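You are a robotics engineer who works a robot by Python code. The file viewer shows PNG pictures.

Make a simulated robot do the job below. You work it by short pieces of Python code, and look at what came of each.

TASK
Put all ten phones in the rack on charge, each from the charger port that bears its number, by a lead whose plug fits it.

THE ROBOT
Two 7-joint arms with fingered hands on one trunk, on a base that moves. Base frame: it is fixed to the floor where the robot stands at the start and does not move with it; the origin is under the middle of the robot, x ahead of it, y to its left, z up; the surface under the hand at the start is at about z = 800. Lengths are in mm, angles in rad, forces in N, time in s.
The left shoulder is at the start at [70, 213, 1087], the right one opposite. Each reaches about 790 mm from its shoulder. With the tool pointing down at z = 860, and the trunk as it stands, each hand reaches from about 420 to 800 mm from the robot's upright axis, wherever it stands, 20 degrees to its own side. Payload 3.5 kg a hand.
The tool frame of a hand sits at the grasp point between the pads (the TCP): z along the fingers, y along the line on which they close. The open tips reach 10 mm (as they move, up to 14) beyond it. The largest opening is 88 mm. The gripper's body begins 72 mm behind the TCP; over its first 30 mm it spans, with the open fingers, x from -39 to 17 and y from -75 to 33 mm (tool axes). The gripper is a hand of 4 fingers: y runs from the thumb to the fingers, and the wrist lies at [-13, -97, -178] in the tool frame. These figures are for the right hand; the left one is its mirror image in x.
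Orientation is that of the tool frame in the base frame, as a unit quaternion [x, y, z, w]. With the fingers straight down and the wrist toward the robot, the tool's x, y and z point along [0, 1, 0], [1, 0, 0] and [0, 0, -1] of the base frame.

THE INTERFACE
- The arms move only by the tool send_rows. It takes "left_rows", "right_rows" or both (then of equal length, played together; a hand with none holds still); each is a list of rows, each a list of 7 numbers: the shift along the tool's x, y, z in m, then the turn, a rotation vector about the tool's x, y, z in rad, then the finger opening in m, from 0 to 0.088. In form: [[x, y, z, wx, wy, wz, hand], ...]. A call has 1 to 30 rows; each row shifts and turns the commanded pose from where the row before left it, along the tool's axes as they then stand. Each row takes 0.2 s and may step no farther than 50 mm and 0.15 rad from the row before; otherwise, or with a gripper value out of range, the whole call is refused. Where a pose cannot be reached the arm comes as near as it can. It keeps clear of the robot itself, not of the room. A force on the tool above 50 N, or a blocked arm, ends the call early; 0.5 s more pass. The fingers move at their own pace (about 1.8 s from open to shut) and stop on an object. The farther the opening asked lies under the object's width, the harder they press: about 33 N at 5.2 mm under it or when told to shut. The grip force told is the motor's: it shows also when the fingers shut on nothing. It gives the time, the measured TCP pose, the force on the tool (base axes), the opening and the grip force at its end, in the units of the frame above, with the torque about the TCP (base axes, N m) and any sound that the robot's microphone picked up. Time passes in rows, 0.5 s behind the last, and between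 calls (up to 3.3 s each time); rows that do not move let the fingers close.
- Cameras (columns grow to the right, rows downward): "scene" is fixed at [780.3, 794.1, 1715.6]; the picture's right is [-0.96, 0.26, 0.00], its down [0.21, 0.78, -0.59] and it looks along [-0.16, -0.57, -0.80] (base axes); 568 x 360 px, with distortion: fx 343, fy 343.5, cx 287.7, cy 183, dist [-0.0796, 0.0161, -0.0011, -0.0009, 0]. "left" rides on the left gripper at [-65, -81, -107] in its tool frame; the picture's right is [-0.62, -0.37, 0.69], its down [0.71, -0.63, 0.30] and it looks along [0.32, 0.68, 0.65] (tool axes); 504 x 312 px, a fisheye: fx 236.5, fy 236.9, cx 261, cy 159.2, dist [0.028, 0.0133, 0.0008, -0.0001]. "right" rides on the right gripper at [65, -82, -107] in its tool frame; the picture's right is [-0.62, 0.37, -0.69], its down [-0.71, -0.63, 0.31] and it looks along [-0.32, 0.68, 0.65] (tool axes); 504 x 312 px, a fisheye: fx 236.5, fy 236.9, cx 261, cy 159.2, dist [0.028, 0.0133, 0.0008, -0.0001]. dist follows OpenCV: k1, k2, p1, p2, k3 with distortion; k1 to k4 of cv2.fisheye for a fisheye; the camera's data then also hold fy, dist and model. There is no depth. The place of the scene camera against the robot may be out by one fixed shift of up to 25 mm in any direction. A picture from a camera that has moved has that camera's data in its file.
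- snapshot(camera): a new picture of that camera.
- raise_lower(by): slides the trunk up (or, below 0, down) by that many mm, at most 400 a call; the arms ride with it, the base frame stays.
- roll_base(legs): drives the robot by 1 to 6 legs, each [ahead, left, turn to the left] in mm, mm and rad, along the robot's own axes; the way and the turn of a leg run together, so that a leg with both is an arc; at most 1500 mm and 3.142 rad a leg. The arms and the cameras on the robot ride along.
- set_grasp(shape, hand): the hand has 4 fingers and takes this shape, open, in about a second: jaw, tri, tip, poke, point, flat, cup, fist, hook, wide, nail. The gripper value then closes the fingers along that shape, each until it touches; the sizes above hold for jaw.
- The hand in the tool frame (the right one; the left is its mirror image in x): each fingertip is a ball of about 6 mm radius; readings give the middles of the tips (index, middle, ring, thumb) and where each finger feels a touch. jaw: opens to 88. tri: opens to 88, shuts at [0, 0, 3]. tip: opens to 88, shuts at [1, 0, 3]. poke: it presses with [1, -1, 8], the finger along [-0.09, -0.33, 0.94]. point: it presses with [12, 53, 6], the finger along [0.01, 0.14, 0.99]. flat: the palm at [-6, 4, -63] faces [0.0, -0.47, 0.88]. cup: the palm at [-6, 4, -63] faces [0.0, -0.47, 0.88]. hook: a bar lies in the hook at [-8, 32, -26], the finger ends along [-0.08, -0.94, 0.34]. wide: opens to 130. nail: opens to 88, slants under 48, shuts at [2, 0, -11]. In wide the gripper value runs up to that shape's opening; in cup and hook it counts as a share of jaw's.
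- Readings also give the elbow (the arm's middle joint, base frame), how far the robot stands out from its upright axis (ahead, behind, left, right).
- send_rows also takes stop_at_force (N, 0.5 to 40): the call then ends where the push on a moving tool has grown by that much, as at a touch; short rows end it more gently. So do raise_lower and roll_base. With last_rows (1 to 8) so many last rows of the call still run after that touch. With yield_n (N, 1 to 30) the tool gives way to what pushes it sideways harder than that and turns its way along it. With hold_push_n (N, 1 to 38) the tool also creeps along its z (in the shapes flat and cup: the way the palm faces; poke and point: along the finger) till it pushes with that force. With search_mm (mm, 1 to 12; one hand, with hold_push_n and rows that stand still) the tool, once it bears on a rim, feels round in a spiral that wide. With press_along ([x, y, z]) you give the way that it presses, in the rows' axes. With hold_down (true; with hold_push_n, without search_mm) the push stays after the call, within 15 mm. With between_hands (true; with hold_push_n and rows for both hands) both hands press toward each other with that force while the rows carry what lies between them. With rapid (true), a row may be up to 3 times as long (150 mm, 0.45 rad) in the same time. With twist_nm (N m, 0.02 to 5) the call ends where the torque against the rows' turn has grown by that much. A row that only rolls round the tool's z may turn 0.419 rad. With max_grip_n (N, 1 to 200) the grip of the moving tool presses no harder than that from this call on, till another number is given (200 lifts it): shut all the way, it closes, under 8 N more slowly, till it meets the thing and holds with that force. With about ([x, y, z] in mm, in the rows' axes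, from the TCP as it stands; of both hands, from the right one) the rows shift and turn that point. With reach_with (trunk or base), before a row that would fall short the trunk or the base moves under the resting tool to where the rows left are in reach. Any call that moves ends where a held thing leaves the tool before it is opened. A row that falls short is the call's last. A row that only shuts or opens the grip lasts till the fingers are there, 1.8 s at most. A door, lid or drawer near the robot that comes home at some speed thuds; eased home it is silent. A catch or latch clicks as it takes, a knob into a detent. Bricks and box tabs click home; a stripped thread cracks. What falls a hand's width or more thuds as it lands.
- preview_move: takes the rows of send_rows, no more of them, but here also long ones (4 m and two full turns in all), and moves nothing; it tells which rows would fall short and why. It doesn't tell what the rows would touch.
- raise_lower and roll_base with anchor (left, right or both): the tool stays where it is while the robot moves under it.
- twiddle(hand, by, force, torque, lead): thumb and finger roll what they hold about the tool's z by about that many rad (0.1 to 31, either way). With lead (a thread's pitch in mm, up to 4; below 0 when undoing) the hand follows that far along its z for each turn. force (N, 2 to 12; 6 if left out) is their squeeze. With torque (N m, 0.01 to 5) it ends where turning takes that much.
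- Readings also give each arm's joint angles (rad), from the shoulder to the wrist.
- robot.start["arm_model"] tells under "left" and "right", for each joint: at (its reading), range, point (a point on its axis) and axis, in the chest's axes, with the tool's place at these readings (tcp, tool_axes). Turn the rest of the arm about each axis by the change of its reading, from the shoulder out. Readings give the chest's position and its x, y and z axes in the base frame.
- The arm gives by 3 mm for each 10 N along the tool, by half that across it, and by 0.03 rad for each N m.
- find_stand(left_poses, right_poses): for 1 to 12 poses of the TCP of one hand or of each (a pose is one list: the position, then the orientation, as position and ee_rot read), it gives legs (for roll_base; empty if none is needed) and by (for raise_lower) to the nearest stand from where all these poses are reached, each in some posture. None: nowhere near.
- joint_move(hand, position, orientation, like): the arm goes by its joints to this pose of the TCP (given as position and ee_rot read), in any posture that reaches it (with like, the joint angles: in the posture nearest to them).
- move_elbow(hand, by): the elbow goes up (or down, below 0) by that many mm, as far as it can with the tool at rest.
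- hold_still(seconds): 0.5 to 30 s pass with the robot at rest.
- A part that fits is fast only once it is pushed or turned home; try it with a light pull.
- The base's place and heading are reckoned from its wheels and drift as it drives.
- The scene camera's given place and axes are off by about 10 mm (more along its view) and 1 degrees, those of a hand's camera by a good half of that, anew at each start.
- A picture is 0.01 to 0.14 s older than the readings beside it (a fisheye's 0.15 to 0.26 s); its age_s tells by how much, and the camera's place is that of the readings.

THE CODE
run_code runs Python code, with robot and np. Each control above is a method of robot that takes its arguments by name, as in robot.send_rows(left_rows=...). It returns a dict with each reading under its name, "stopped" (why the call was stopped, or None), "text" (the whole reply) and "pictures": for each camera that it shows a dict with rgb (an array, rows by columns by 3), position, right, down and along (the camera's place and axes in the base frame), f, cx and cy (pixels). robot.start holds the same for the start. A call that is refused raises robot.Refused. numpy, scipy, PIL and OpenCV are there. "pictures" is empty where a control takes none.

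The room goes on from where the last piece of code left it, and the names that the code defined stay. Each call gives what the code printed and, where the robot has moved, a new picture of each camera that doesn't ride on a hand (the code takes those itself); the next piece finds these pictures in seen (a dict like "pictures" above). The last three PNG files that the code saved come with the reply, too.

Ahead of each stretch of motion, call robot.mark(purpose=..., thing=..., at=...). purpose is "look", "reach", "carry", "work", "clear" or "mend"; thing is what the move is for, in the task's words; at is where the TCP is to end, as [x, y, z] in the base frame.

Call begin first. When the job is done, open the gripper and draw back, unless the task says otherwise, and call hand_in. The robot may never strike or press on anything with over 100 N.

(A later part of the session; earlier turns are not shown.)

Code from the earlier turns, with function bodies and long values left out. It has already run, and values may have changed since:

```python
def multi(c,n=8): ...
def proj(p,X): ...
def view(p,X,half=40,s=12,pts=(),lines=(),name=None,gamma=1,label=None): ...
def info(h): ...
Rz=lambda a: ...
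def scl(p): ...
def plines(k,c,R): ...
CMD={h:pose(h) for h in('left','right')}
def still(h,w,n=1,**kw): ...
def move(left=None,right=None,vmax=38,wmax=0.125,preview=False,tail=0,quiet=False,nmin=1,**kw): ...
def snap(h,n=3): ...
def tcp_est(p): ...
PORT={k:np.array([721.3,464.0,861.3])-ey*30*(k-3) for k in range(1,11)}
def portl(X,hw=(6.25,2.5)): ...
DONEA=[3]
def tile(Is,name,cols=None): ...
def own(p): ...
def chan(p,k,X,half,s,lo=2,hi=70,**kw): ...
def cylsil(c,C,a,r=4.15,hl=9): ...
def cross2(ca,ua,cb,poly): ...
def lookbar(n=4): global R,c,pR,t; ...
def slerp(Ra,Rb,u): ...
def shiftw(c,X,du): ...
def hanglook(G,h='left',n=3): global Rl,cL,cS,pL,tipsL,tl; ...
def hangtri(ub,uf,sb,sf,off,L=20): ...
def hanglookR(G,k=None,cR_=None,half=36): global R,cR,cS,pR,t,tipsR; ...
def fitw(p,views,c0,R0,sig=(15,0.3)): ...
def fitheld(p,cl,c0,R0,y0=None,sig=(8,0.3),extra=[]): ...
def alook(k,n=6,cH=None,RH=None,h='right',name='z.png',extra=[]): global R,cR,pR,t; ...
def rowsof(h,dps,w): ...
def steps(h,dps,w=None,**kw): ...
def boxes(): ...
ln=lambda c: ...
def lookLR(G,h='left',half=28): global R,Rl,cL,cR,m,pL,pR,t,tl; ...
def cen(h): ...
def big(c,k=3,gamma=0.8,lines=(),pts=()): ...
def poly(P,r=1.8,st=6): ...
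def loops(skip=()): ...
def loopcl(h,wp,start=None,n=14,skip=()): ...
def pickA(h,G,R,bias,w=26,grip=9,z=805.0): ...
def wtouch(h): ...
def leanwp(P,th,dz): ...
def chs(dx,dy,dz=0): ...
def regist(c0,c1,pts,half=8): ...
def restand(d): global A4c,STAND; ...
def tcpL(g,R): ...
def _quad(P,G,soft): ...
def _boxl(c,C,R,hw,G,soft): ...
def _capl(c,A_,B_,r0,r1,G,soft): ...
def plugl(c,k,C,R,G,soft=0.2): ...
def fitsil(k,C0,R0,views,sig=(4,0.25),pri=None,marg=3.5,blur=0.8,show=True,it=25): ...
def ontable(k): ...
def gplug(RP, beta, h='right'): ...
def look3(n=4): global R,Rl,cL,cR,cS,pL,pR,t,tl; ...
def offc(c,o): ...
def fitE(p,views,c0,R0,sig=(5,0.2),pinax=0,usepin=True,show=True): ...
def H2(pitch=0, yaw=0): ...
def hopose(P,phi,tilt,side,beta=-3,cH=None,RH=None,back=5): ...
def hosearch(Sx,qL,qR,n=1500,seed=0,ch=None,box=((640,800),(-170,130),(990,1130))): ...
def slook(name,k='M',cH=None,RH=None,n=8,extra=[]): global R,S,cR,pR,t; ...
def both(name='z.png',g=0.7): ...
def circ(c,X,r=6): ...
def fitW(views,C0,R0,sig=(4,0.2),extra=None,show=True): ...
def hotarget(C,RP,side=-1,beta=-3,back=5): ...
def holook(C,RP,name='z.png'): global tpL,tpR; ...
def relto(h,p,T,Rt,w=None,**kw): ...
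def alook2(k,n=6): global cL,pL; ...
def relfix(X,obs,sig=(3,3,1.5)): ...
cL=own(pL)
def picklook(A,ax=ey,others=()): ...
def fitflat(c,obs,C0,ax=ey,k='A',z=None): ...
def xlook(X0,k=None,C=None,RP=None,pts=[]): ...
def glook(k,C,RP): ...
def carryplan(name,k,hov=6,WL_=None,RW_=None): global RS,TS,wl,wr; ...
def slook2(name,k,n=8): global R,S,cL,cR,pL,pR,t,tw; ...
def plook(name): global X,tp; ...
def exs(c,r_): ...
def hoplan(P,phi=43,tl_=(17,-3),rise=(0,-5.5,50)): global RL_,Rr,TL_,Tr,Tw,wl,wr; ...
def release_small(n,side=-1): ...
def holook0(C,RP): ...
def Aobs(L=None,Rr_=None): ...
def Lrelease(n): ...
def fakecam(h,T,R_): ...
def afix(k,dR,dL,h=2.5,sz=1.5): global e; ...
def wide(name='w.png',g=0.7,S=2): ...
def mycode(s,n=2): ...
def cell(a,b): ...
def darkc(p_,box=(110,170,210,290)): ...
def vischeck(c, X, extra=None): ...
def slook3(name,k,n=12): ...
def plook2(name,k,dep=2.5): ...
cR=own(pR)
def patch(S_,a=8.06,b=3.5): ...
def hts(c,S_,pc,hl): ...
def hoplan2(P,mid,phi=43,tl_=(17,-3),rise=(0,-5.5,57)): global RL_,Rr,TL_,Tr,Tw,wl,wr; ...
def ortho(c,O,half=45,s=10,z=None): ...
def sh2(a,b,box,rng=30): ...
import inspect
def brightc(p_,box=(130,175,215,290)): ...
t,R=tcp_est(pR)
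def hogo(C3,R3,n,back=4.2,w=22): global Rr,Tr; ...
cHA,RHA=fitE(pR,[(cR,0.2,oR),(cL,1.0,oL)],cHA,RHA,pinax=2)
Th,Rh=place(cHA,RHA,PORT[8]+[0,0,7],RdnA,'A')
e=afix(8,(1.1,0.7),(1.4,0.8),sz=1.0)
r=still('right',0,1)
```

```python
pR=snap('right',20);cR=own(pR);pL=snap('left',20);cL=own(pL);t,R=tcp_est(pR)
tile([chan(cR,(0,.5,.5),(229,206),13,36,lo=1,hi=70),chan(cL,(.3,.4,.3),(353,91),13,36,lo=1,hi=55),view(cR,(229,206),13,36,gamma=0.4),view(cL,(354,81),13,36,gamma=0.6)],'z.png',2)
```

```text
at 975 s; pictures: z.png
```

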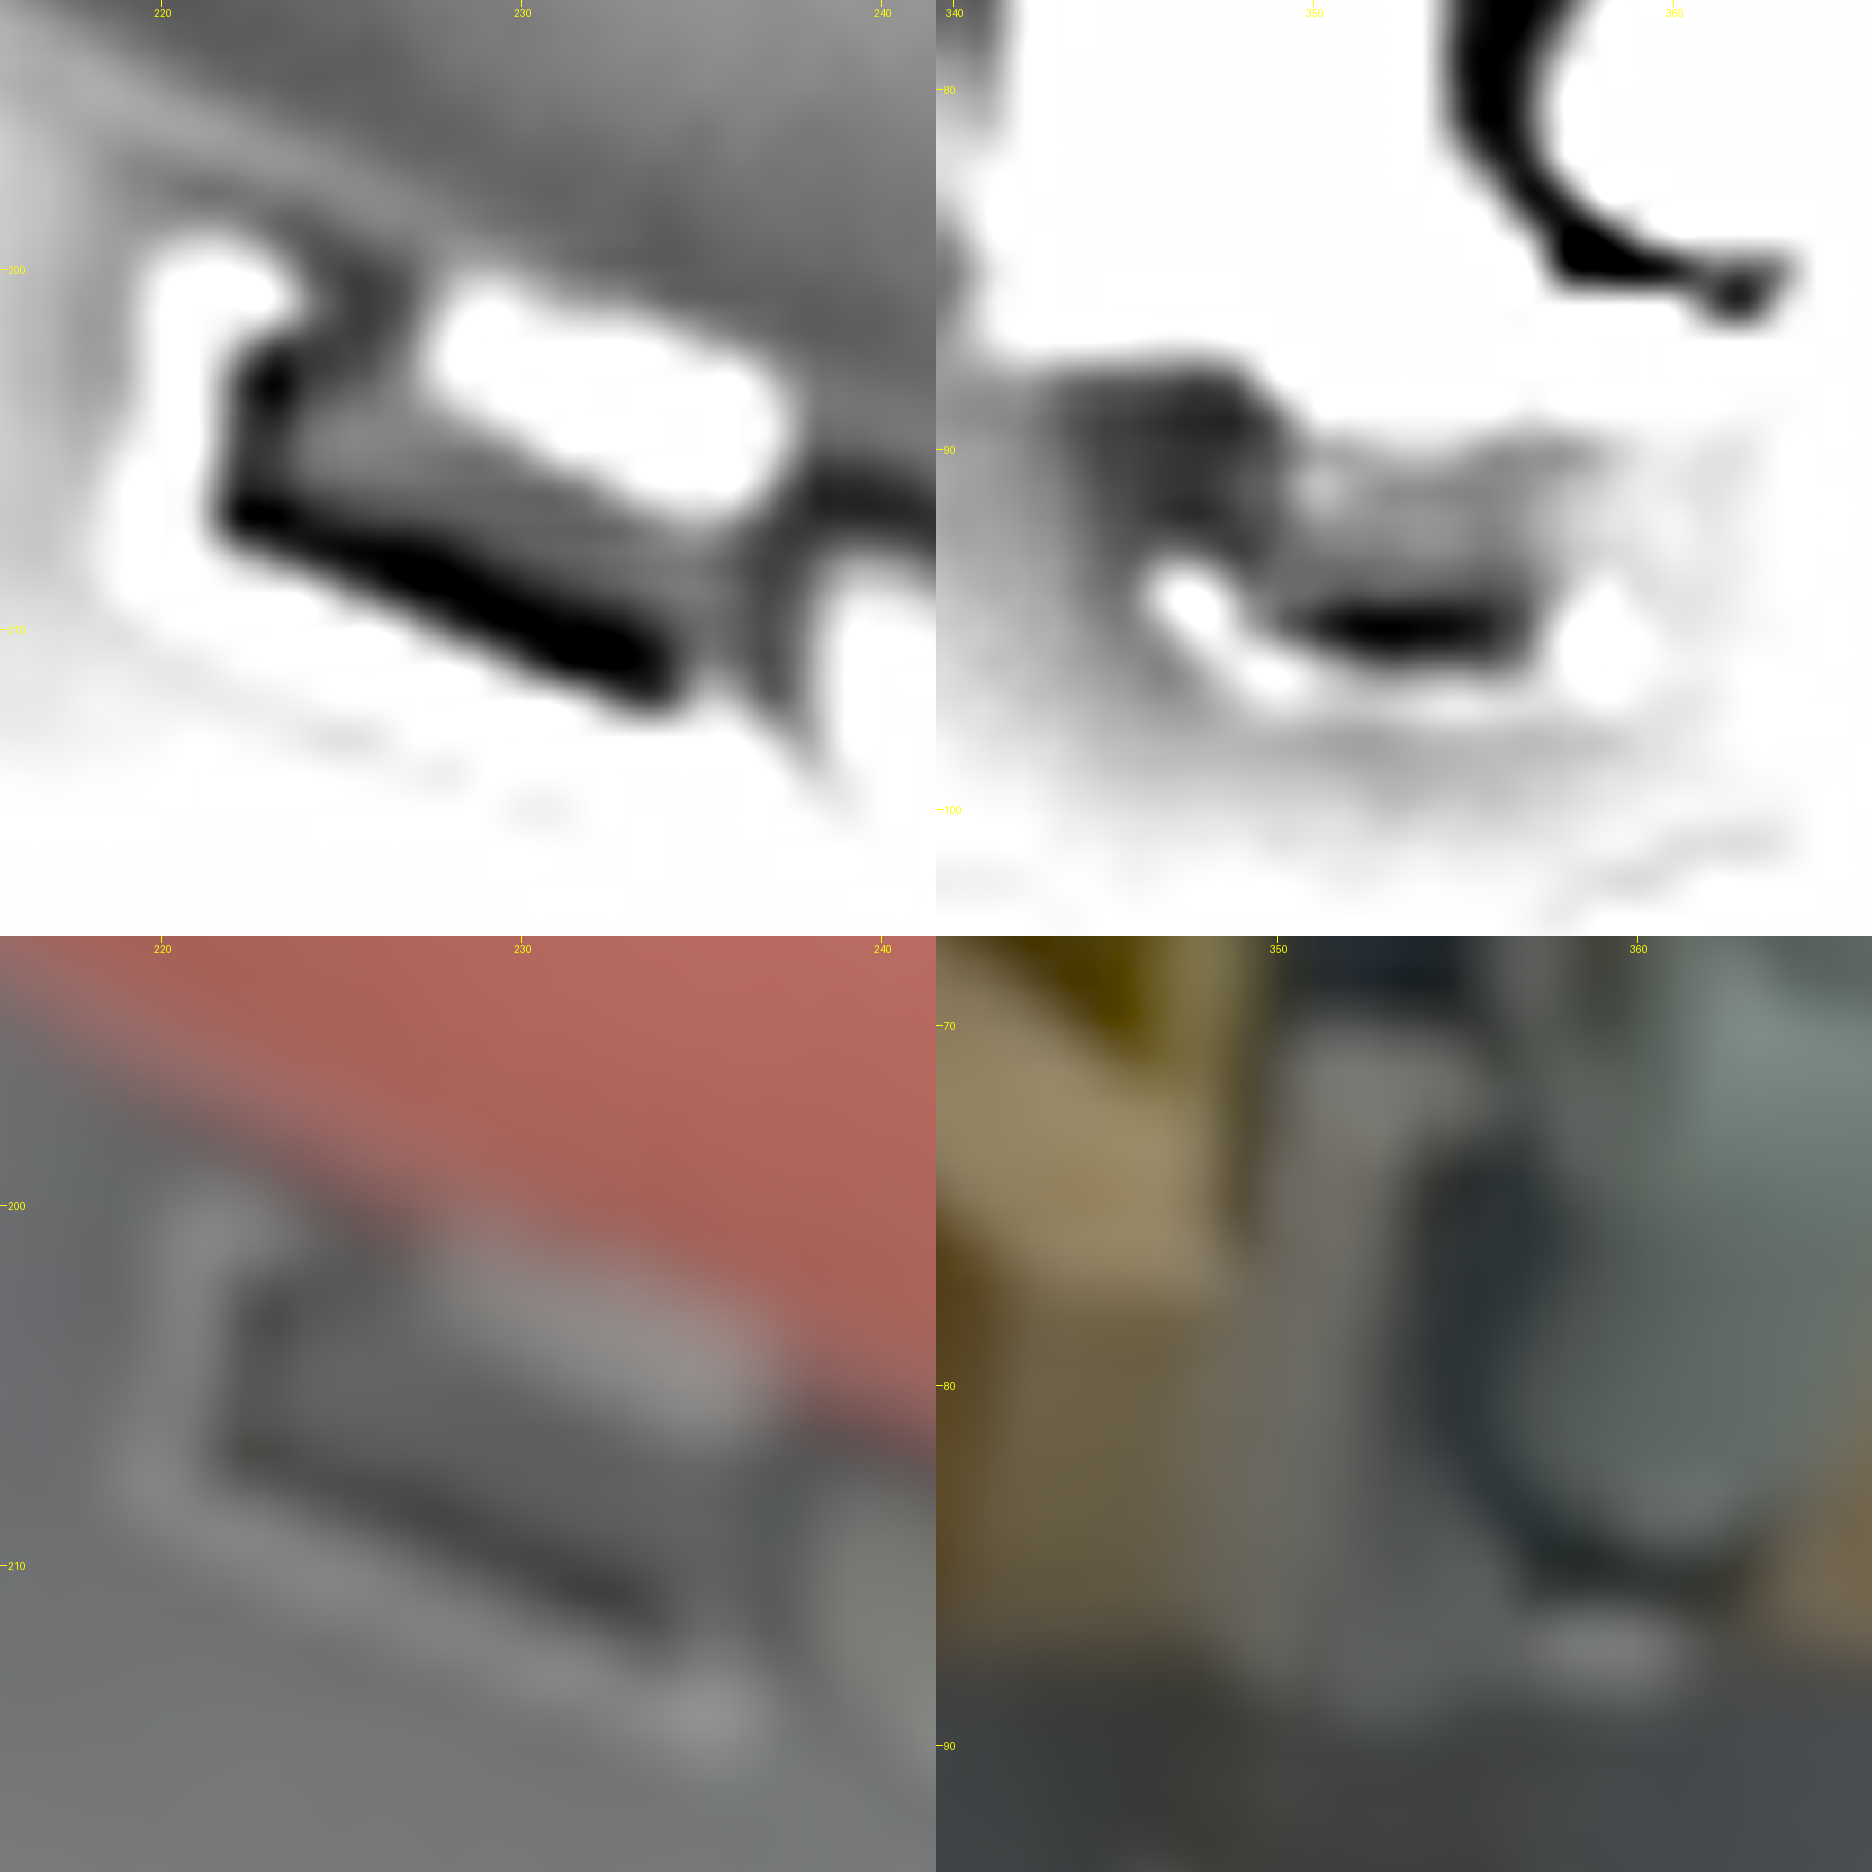

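```python
p0,R0=CMD['right'];tipc=p0+R0@(cHA+RHA[:,1]*18.5);Q=Rz(np.radians(-4.5))
p1=tipc+Q@(p0-tipc)+[-1.7,0.8,1.0]
r=move(right=[(p0+[0,0,1.2],R0,0),(p1,Q@R0,0)],nmin=4,tail=3);info('right')
RHA=R0.T@Rz(np.radians(4.5))@R0@RHA
def alook3(k,n=16):
    global pR,cR,pL,cL,t,R
    pR=snap('right',n);cR=own(pR);pL=snap('left',n);cL=own(pL);t,R=tcp_est(pR);X=PORT[k]+[0,0,3];ls=[portl(PORT[k])]+plines('A',t+R@cHA,R@RHA)
    print('tip-port',(t+R@(cHA+RHA[:,1]*18.5)-PORT[k]).round(1))
    tile([chan(cR,(0,.5,.5),(230,204),15,31,lo=1,hi=70),chan(cL,(.3,.4,.3),X,13,36,lo=1,hi=55),view(cR,(230,204),15,31,gamma=0.45,lines=ls),view(cL,X+[0,0,9],18,26,gamma=0.6,lines=ls)],'z.png',2)
alook3(8)
```

```text
t 976.4 stopped=None
 right p=[714.1, 316.2, 888.3] F=[0.72, -0.1, 0.05] w=4.9 g=8.7 q=[2.1  0.17 0.43 1.7  0.66 0.29 0.35]
   touch [[2.2, 5.1, 3.2], None, None, [-1.1, -2.4, 1.7]]
  err right [-1.1  1.   0. ] [-0.2 -0.   0.3]
  tips [[2.3, 8.2, 2.9], [-2.5, -6.0, 1.7]] mid [715.3 315.7 886.1] touch [[2.2, 5.1, 3.2], None, None, [-1.1, -2.4, 1.7]]
tip-port [-0.9  2.4  2.5]
at 976 s; pictures: scene, z.png
```

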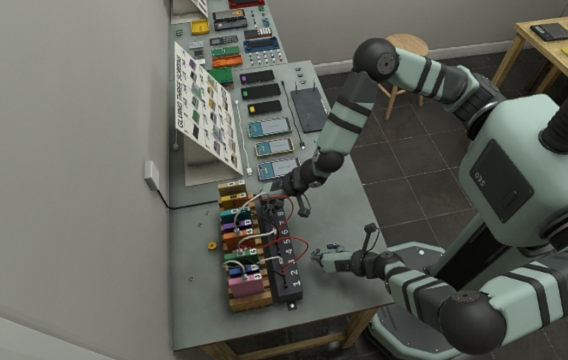

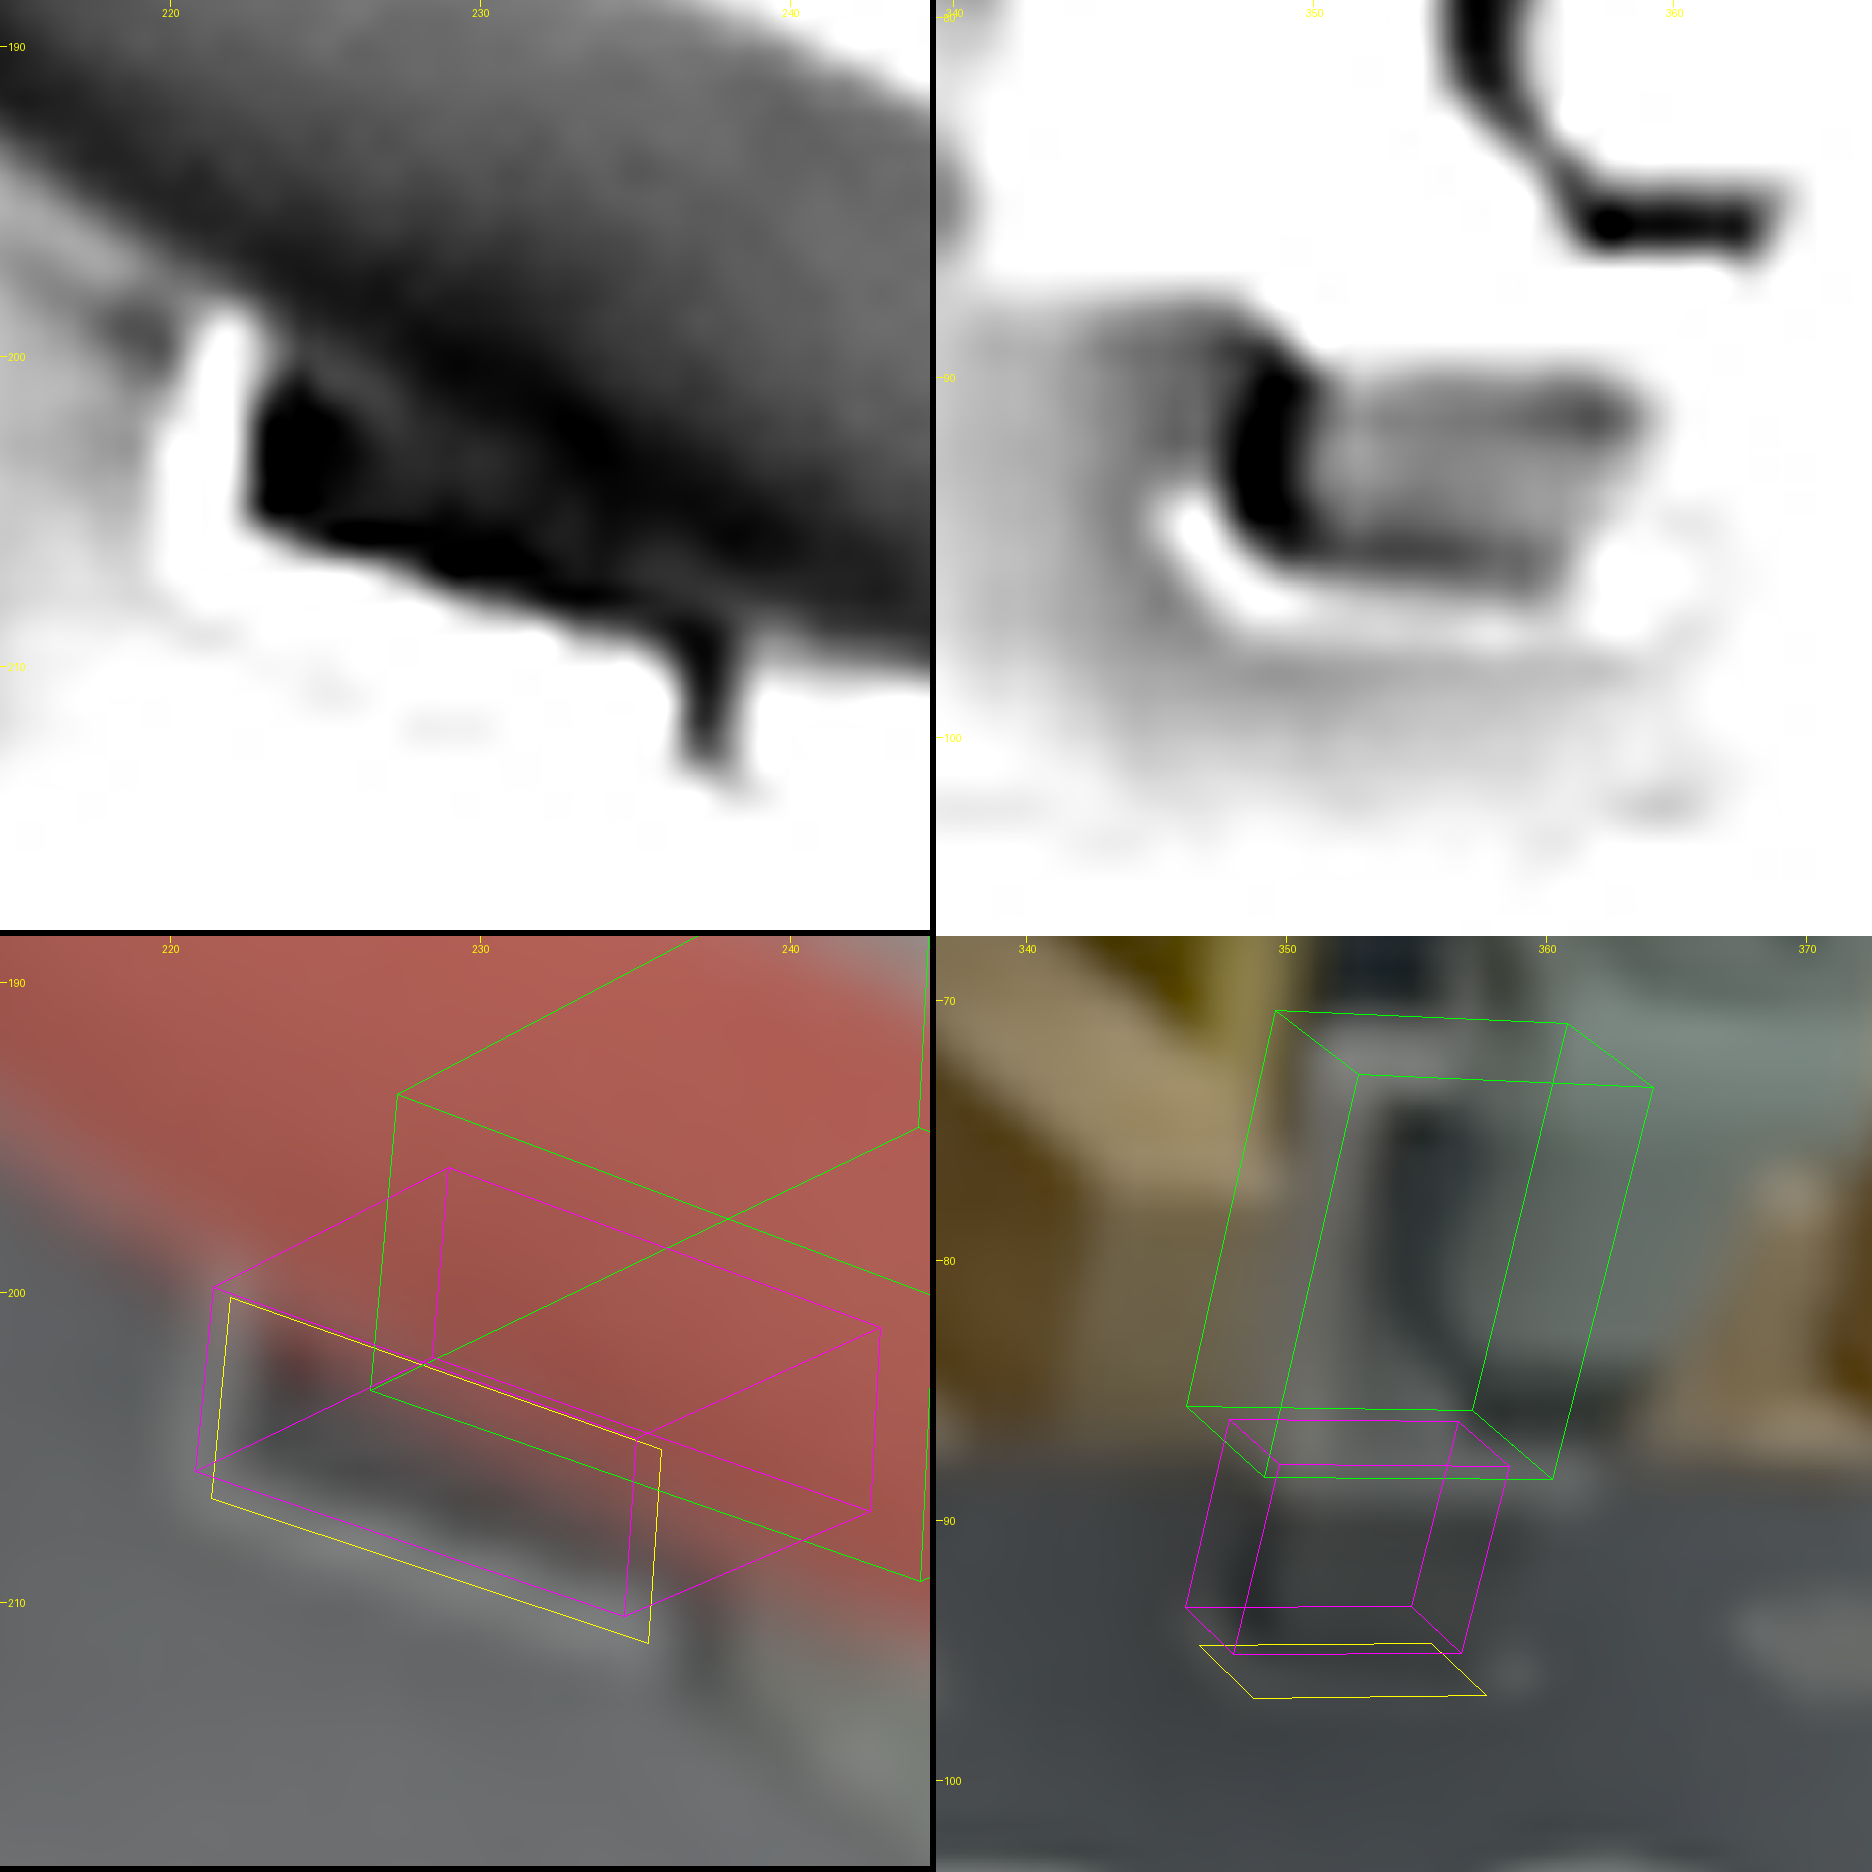

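```python
r=steps('right',[[0.3,-0.1,-1.2],[0.1,0,-1.5],[0,0,-1.5],[0,0,-1.5],[0,0,0],[0,0,0]],0,max_grip_n=9);print(r.get('heard'));alook3(8,10)
```

```text
t 977.7 stopped=None
 right p=[714.7, 316.1, 884.5] F=[0.16, 0.01, 4.15] w=4.8 g=8.7 q=[2.09 0.17 0.43 1.69 0.65 0.29 0.35]
   touch [[0.8, 4.2, 3.0], None, None, [-0.4, -3.1, 1.2]]
  tips [[2.3, 8.2, 2.9], [-2.5, -6.0, 1.7]] mid [715.9 315.6 882.3] touch [[0.8, 4.2, 3.0], None, None, [-0.4, -3.1, 1.2]]
None
tip-port [-0.7  2.7 -0.8]
at 978 s; pictures: scene, z.png
```

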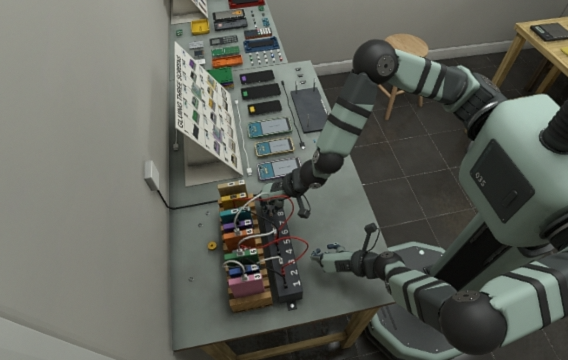

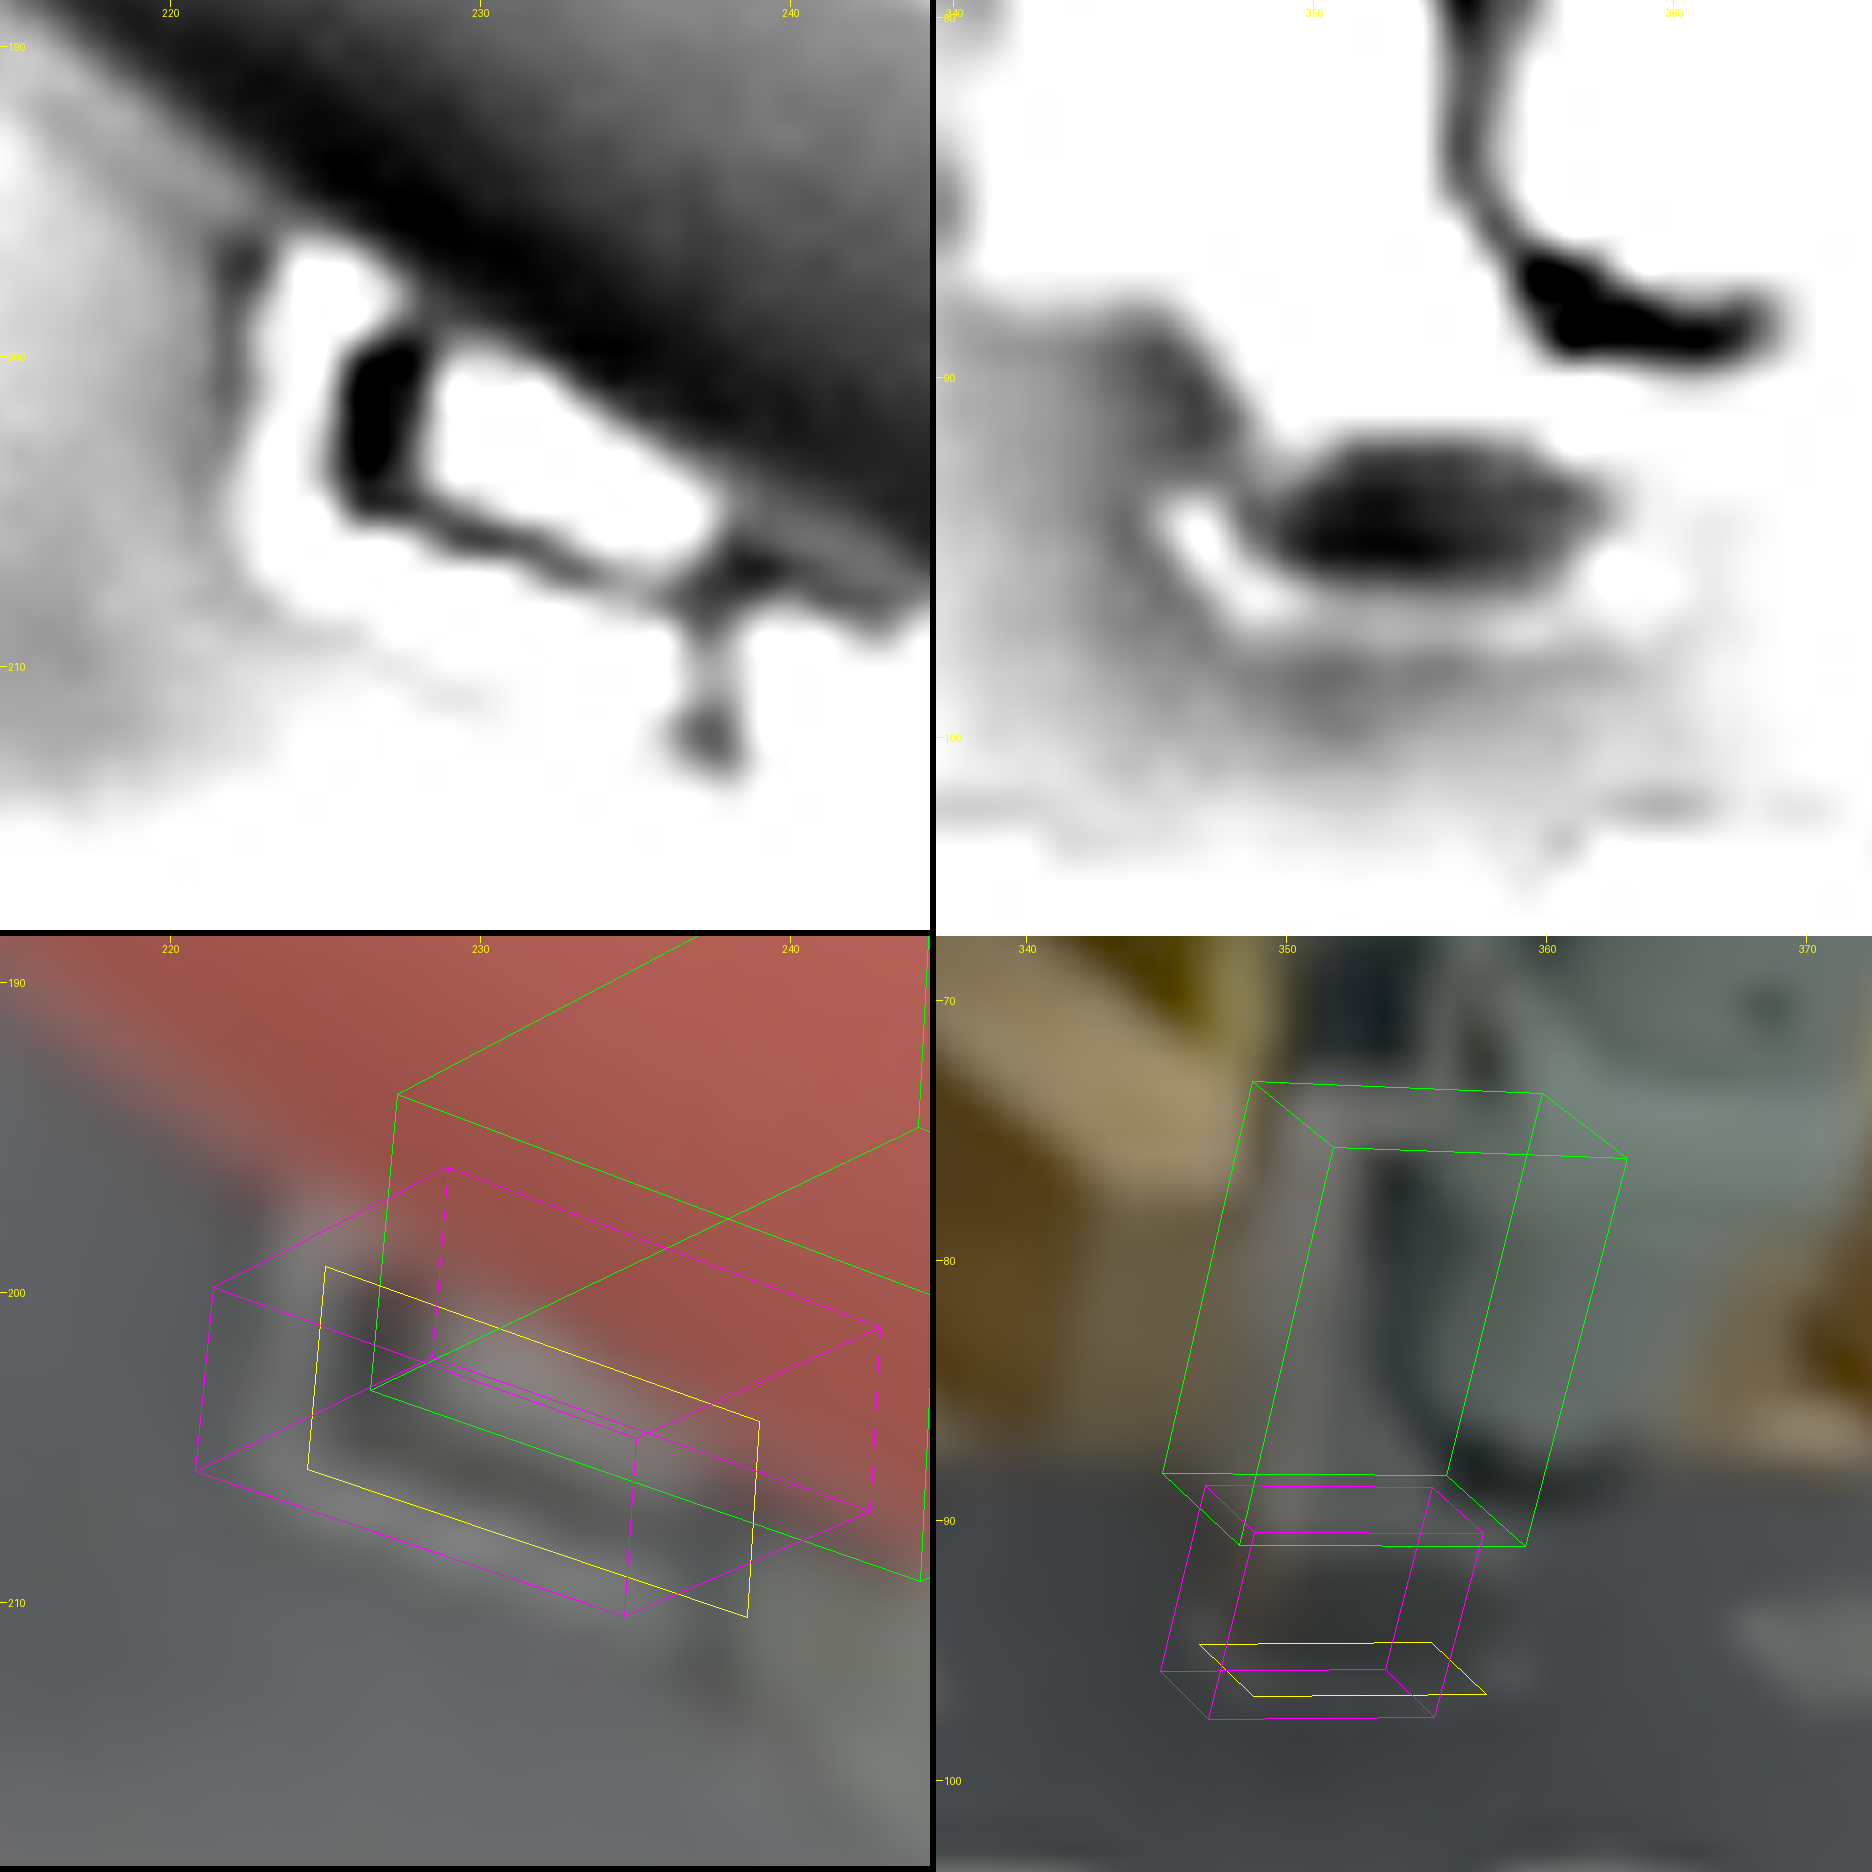

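```python
r=steps('right',[[0,0,-2]]*5+[[0,0,0]]*2,0,max_grip_n=12);print(r.get('heard'));alook3(8,8)
```

```text
t 979.2 stopped=None
 right p=[715.1, 315.6, 877.3] F=[-0.81, 0.67, 9.44] w=4.2 g=12.7 q=[2.07 0.16 0.42 1.67 0.65 0.3  0.35]
   touch [[-0.4, 4.3, 3.0], None, None, [-1.7, -3.3, 1.4]]
 heard: snap
  tips [[1.0, 8.6, 3.5], [-2.7, -6.1, 2.0]] mid [716.1 314.4 874.6] touch [[-0.4, 4.3, 3.0], None, None, [-1.7, -3.3, 1.4]]
snap
tip-port [-0.4  2.2 -8.5]
at 979 s; pictures: scene, z.png
```

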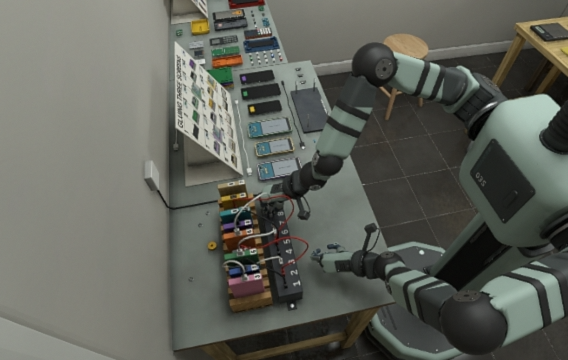

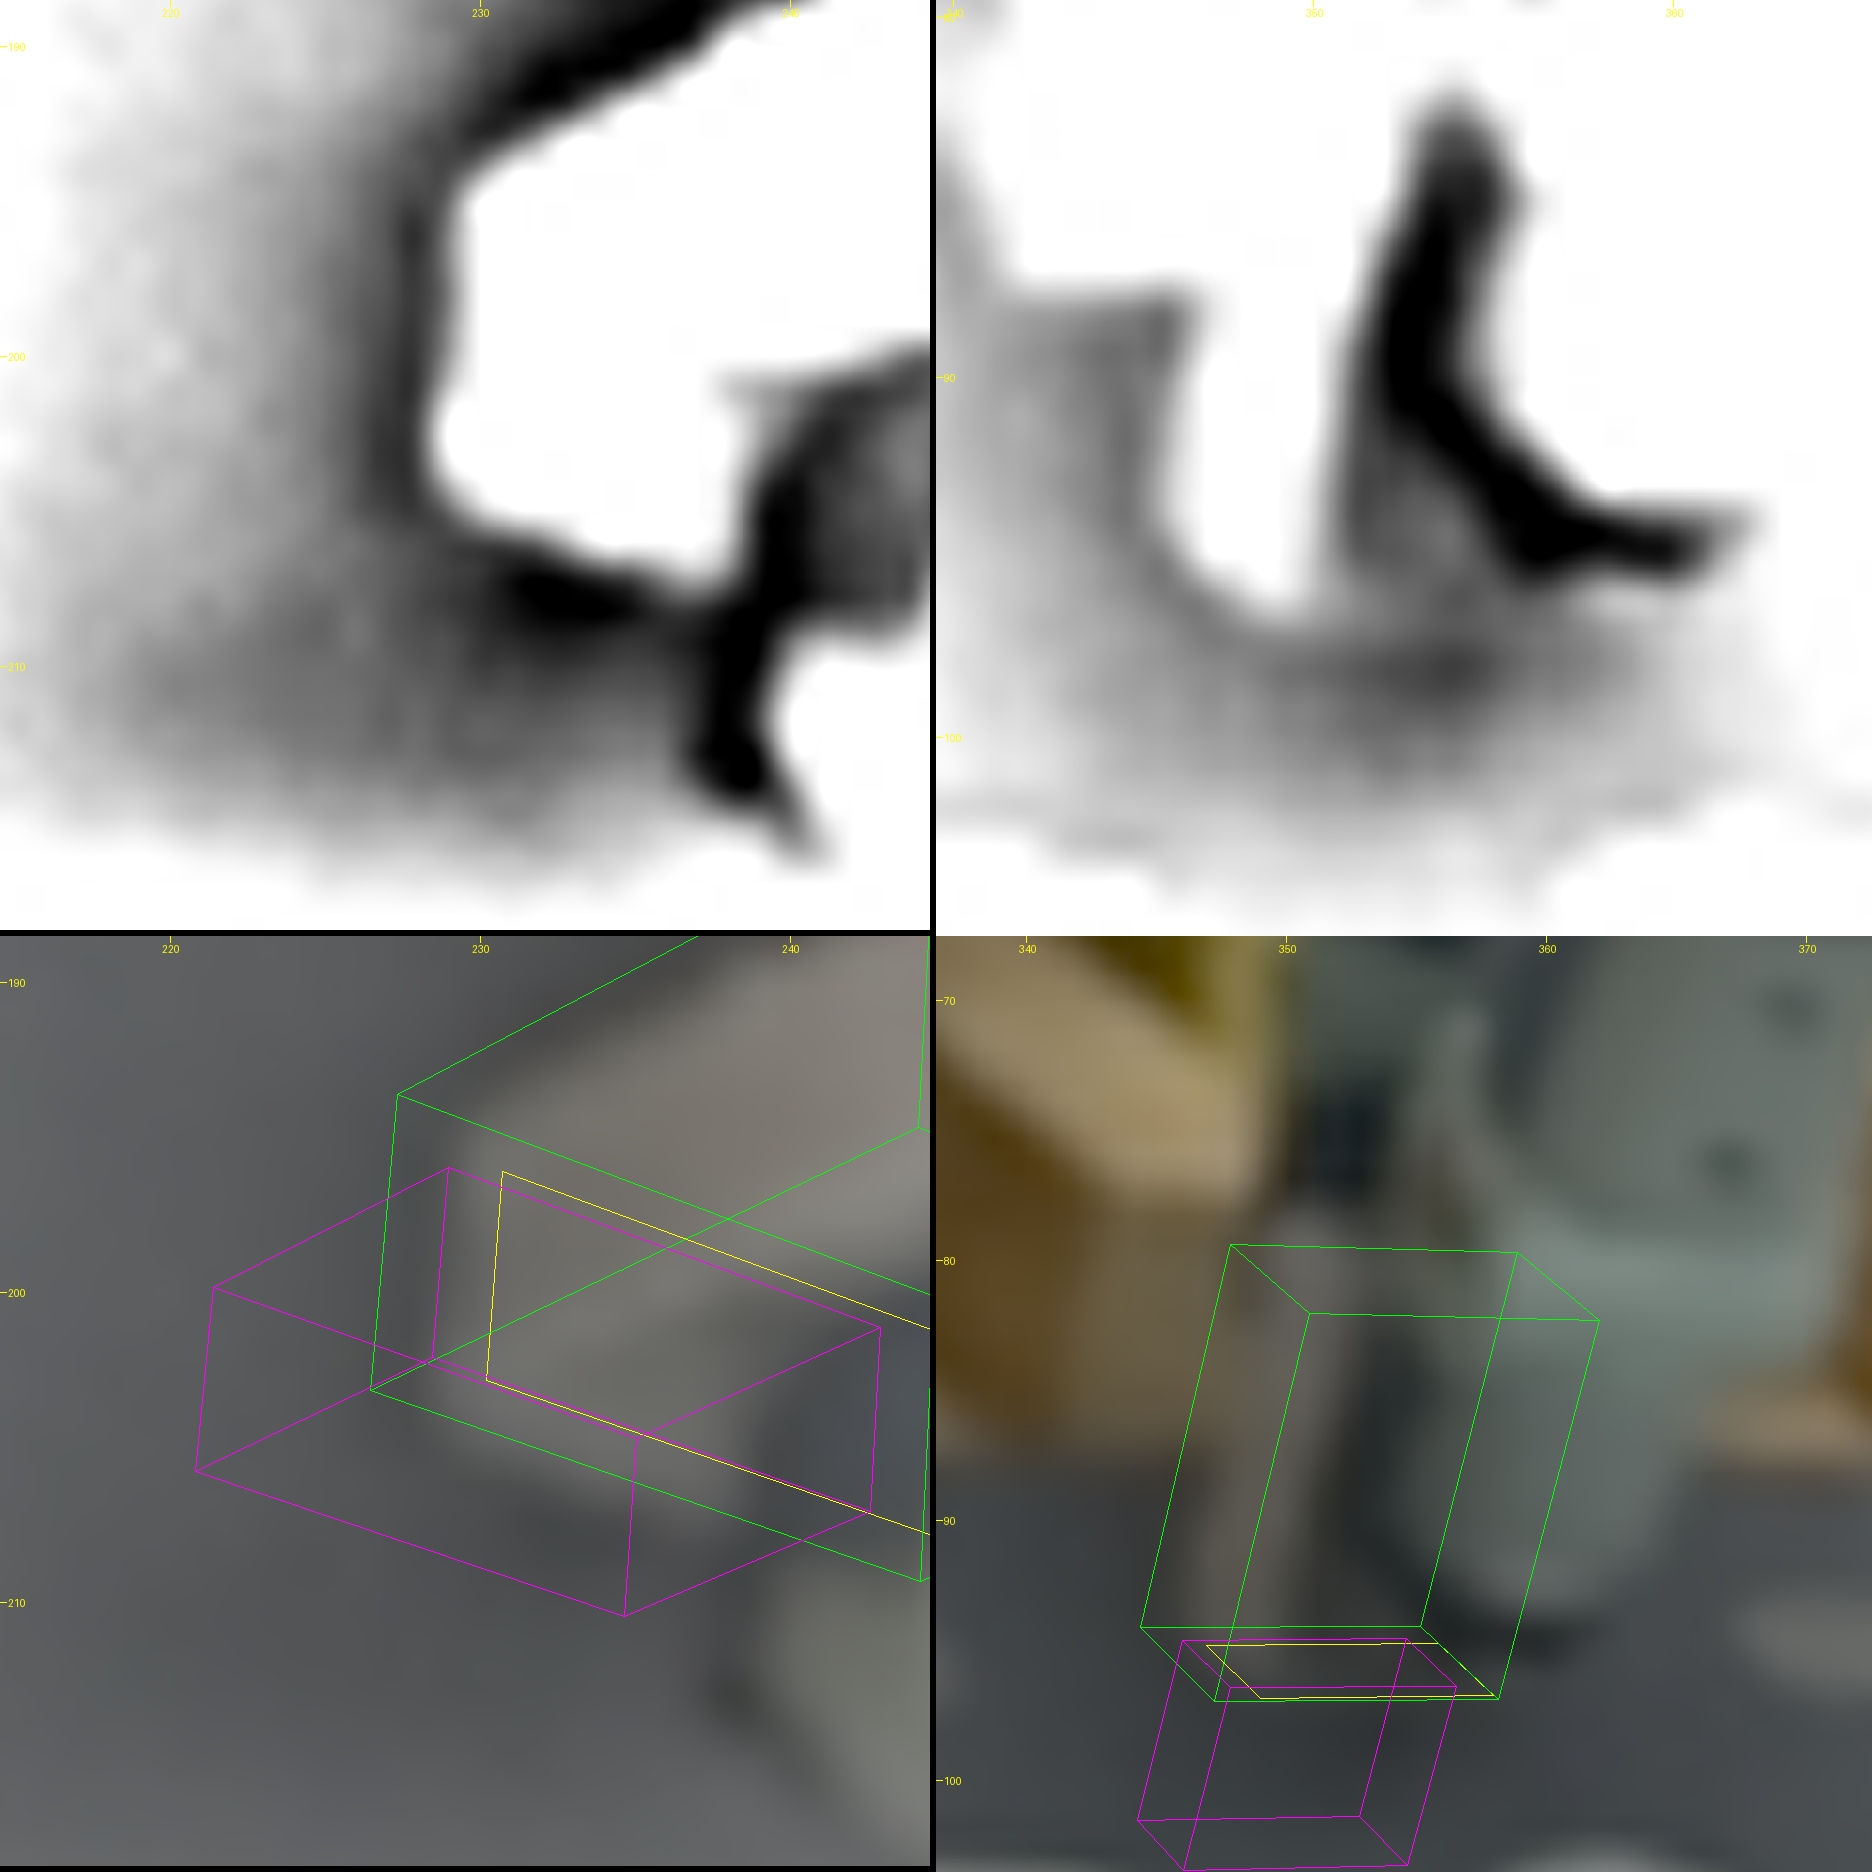

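```python
DONEA.append(8)
cS=scl(multi('scene',24))
tile([view(cS,(255,110),90,11,gamma=0.8)],'z.png',1)
tile([view(cS,(180,120),40,12,gamma=0.6),view(cS,(180,75),40,12,gamma=0.6)],'s.png',2)
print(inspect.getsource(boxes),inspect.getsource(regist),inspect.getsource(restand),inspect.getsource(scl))
```

```text
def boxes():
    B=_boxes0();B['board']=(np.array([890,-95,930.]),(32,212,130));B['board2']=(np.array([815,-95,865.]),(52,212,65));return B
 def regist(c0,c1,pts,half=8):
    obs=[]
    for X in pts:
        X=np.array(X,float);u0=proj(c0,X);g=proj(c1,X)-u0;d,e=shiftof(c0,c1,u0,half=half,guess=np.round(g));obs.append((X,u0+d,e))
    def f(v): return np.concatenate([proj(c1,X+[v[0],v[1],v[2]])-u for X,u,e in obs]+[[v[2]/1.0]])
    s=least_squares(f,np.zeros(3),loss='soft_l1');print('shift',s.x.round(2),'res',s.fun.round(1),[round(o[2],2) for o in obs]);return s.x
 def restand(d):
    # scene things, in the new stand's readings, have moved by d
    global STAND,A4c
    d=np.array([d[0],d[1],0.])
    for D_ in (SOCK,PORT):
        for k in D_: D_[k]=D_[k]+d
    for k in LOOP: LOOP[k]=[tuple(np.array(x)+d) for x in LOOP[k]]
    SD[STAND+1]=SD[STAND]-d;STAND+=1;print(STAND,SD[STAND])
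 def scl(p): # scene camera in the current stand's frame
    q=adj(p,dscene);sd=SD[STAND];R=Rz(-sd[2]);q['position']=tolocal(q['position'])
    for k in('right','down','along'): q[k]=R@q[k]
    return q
at 979 s; pictures: z.png, s.png
```

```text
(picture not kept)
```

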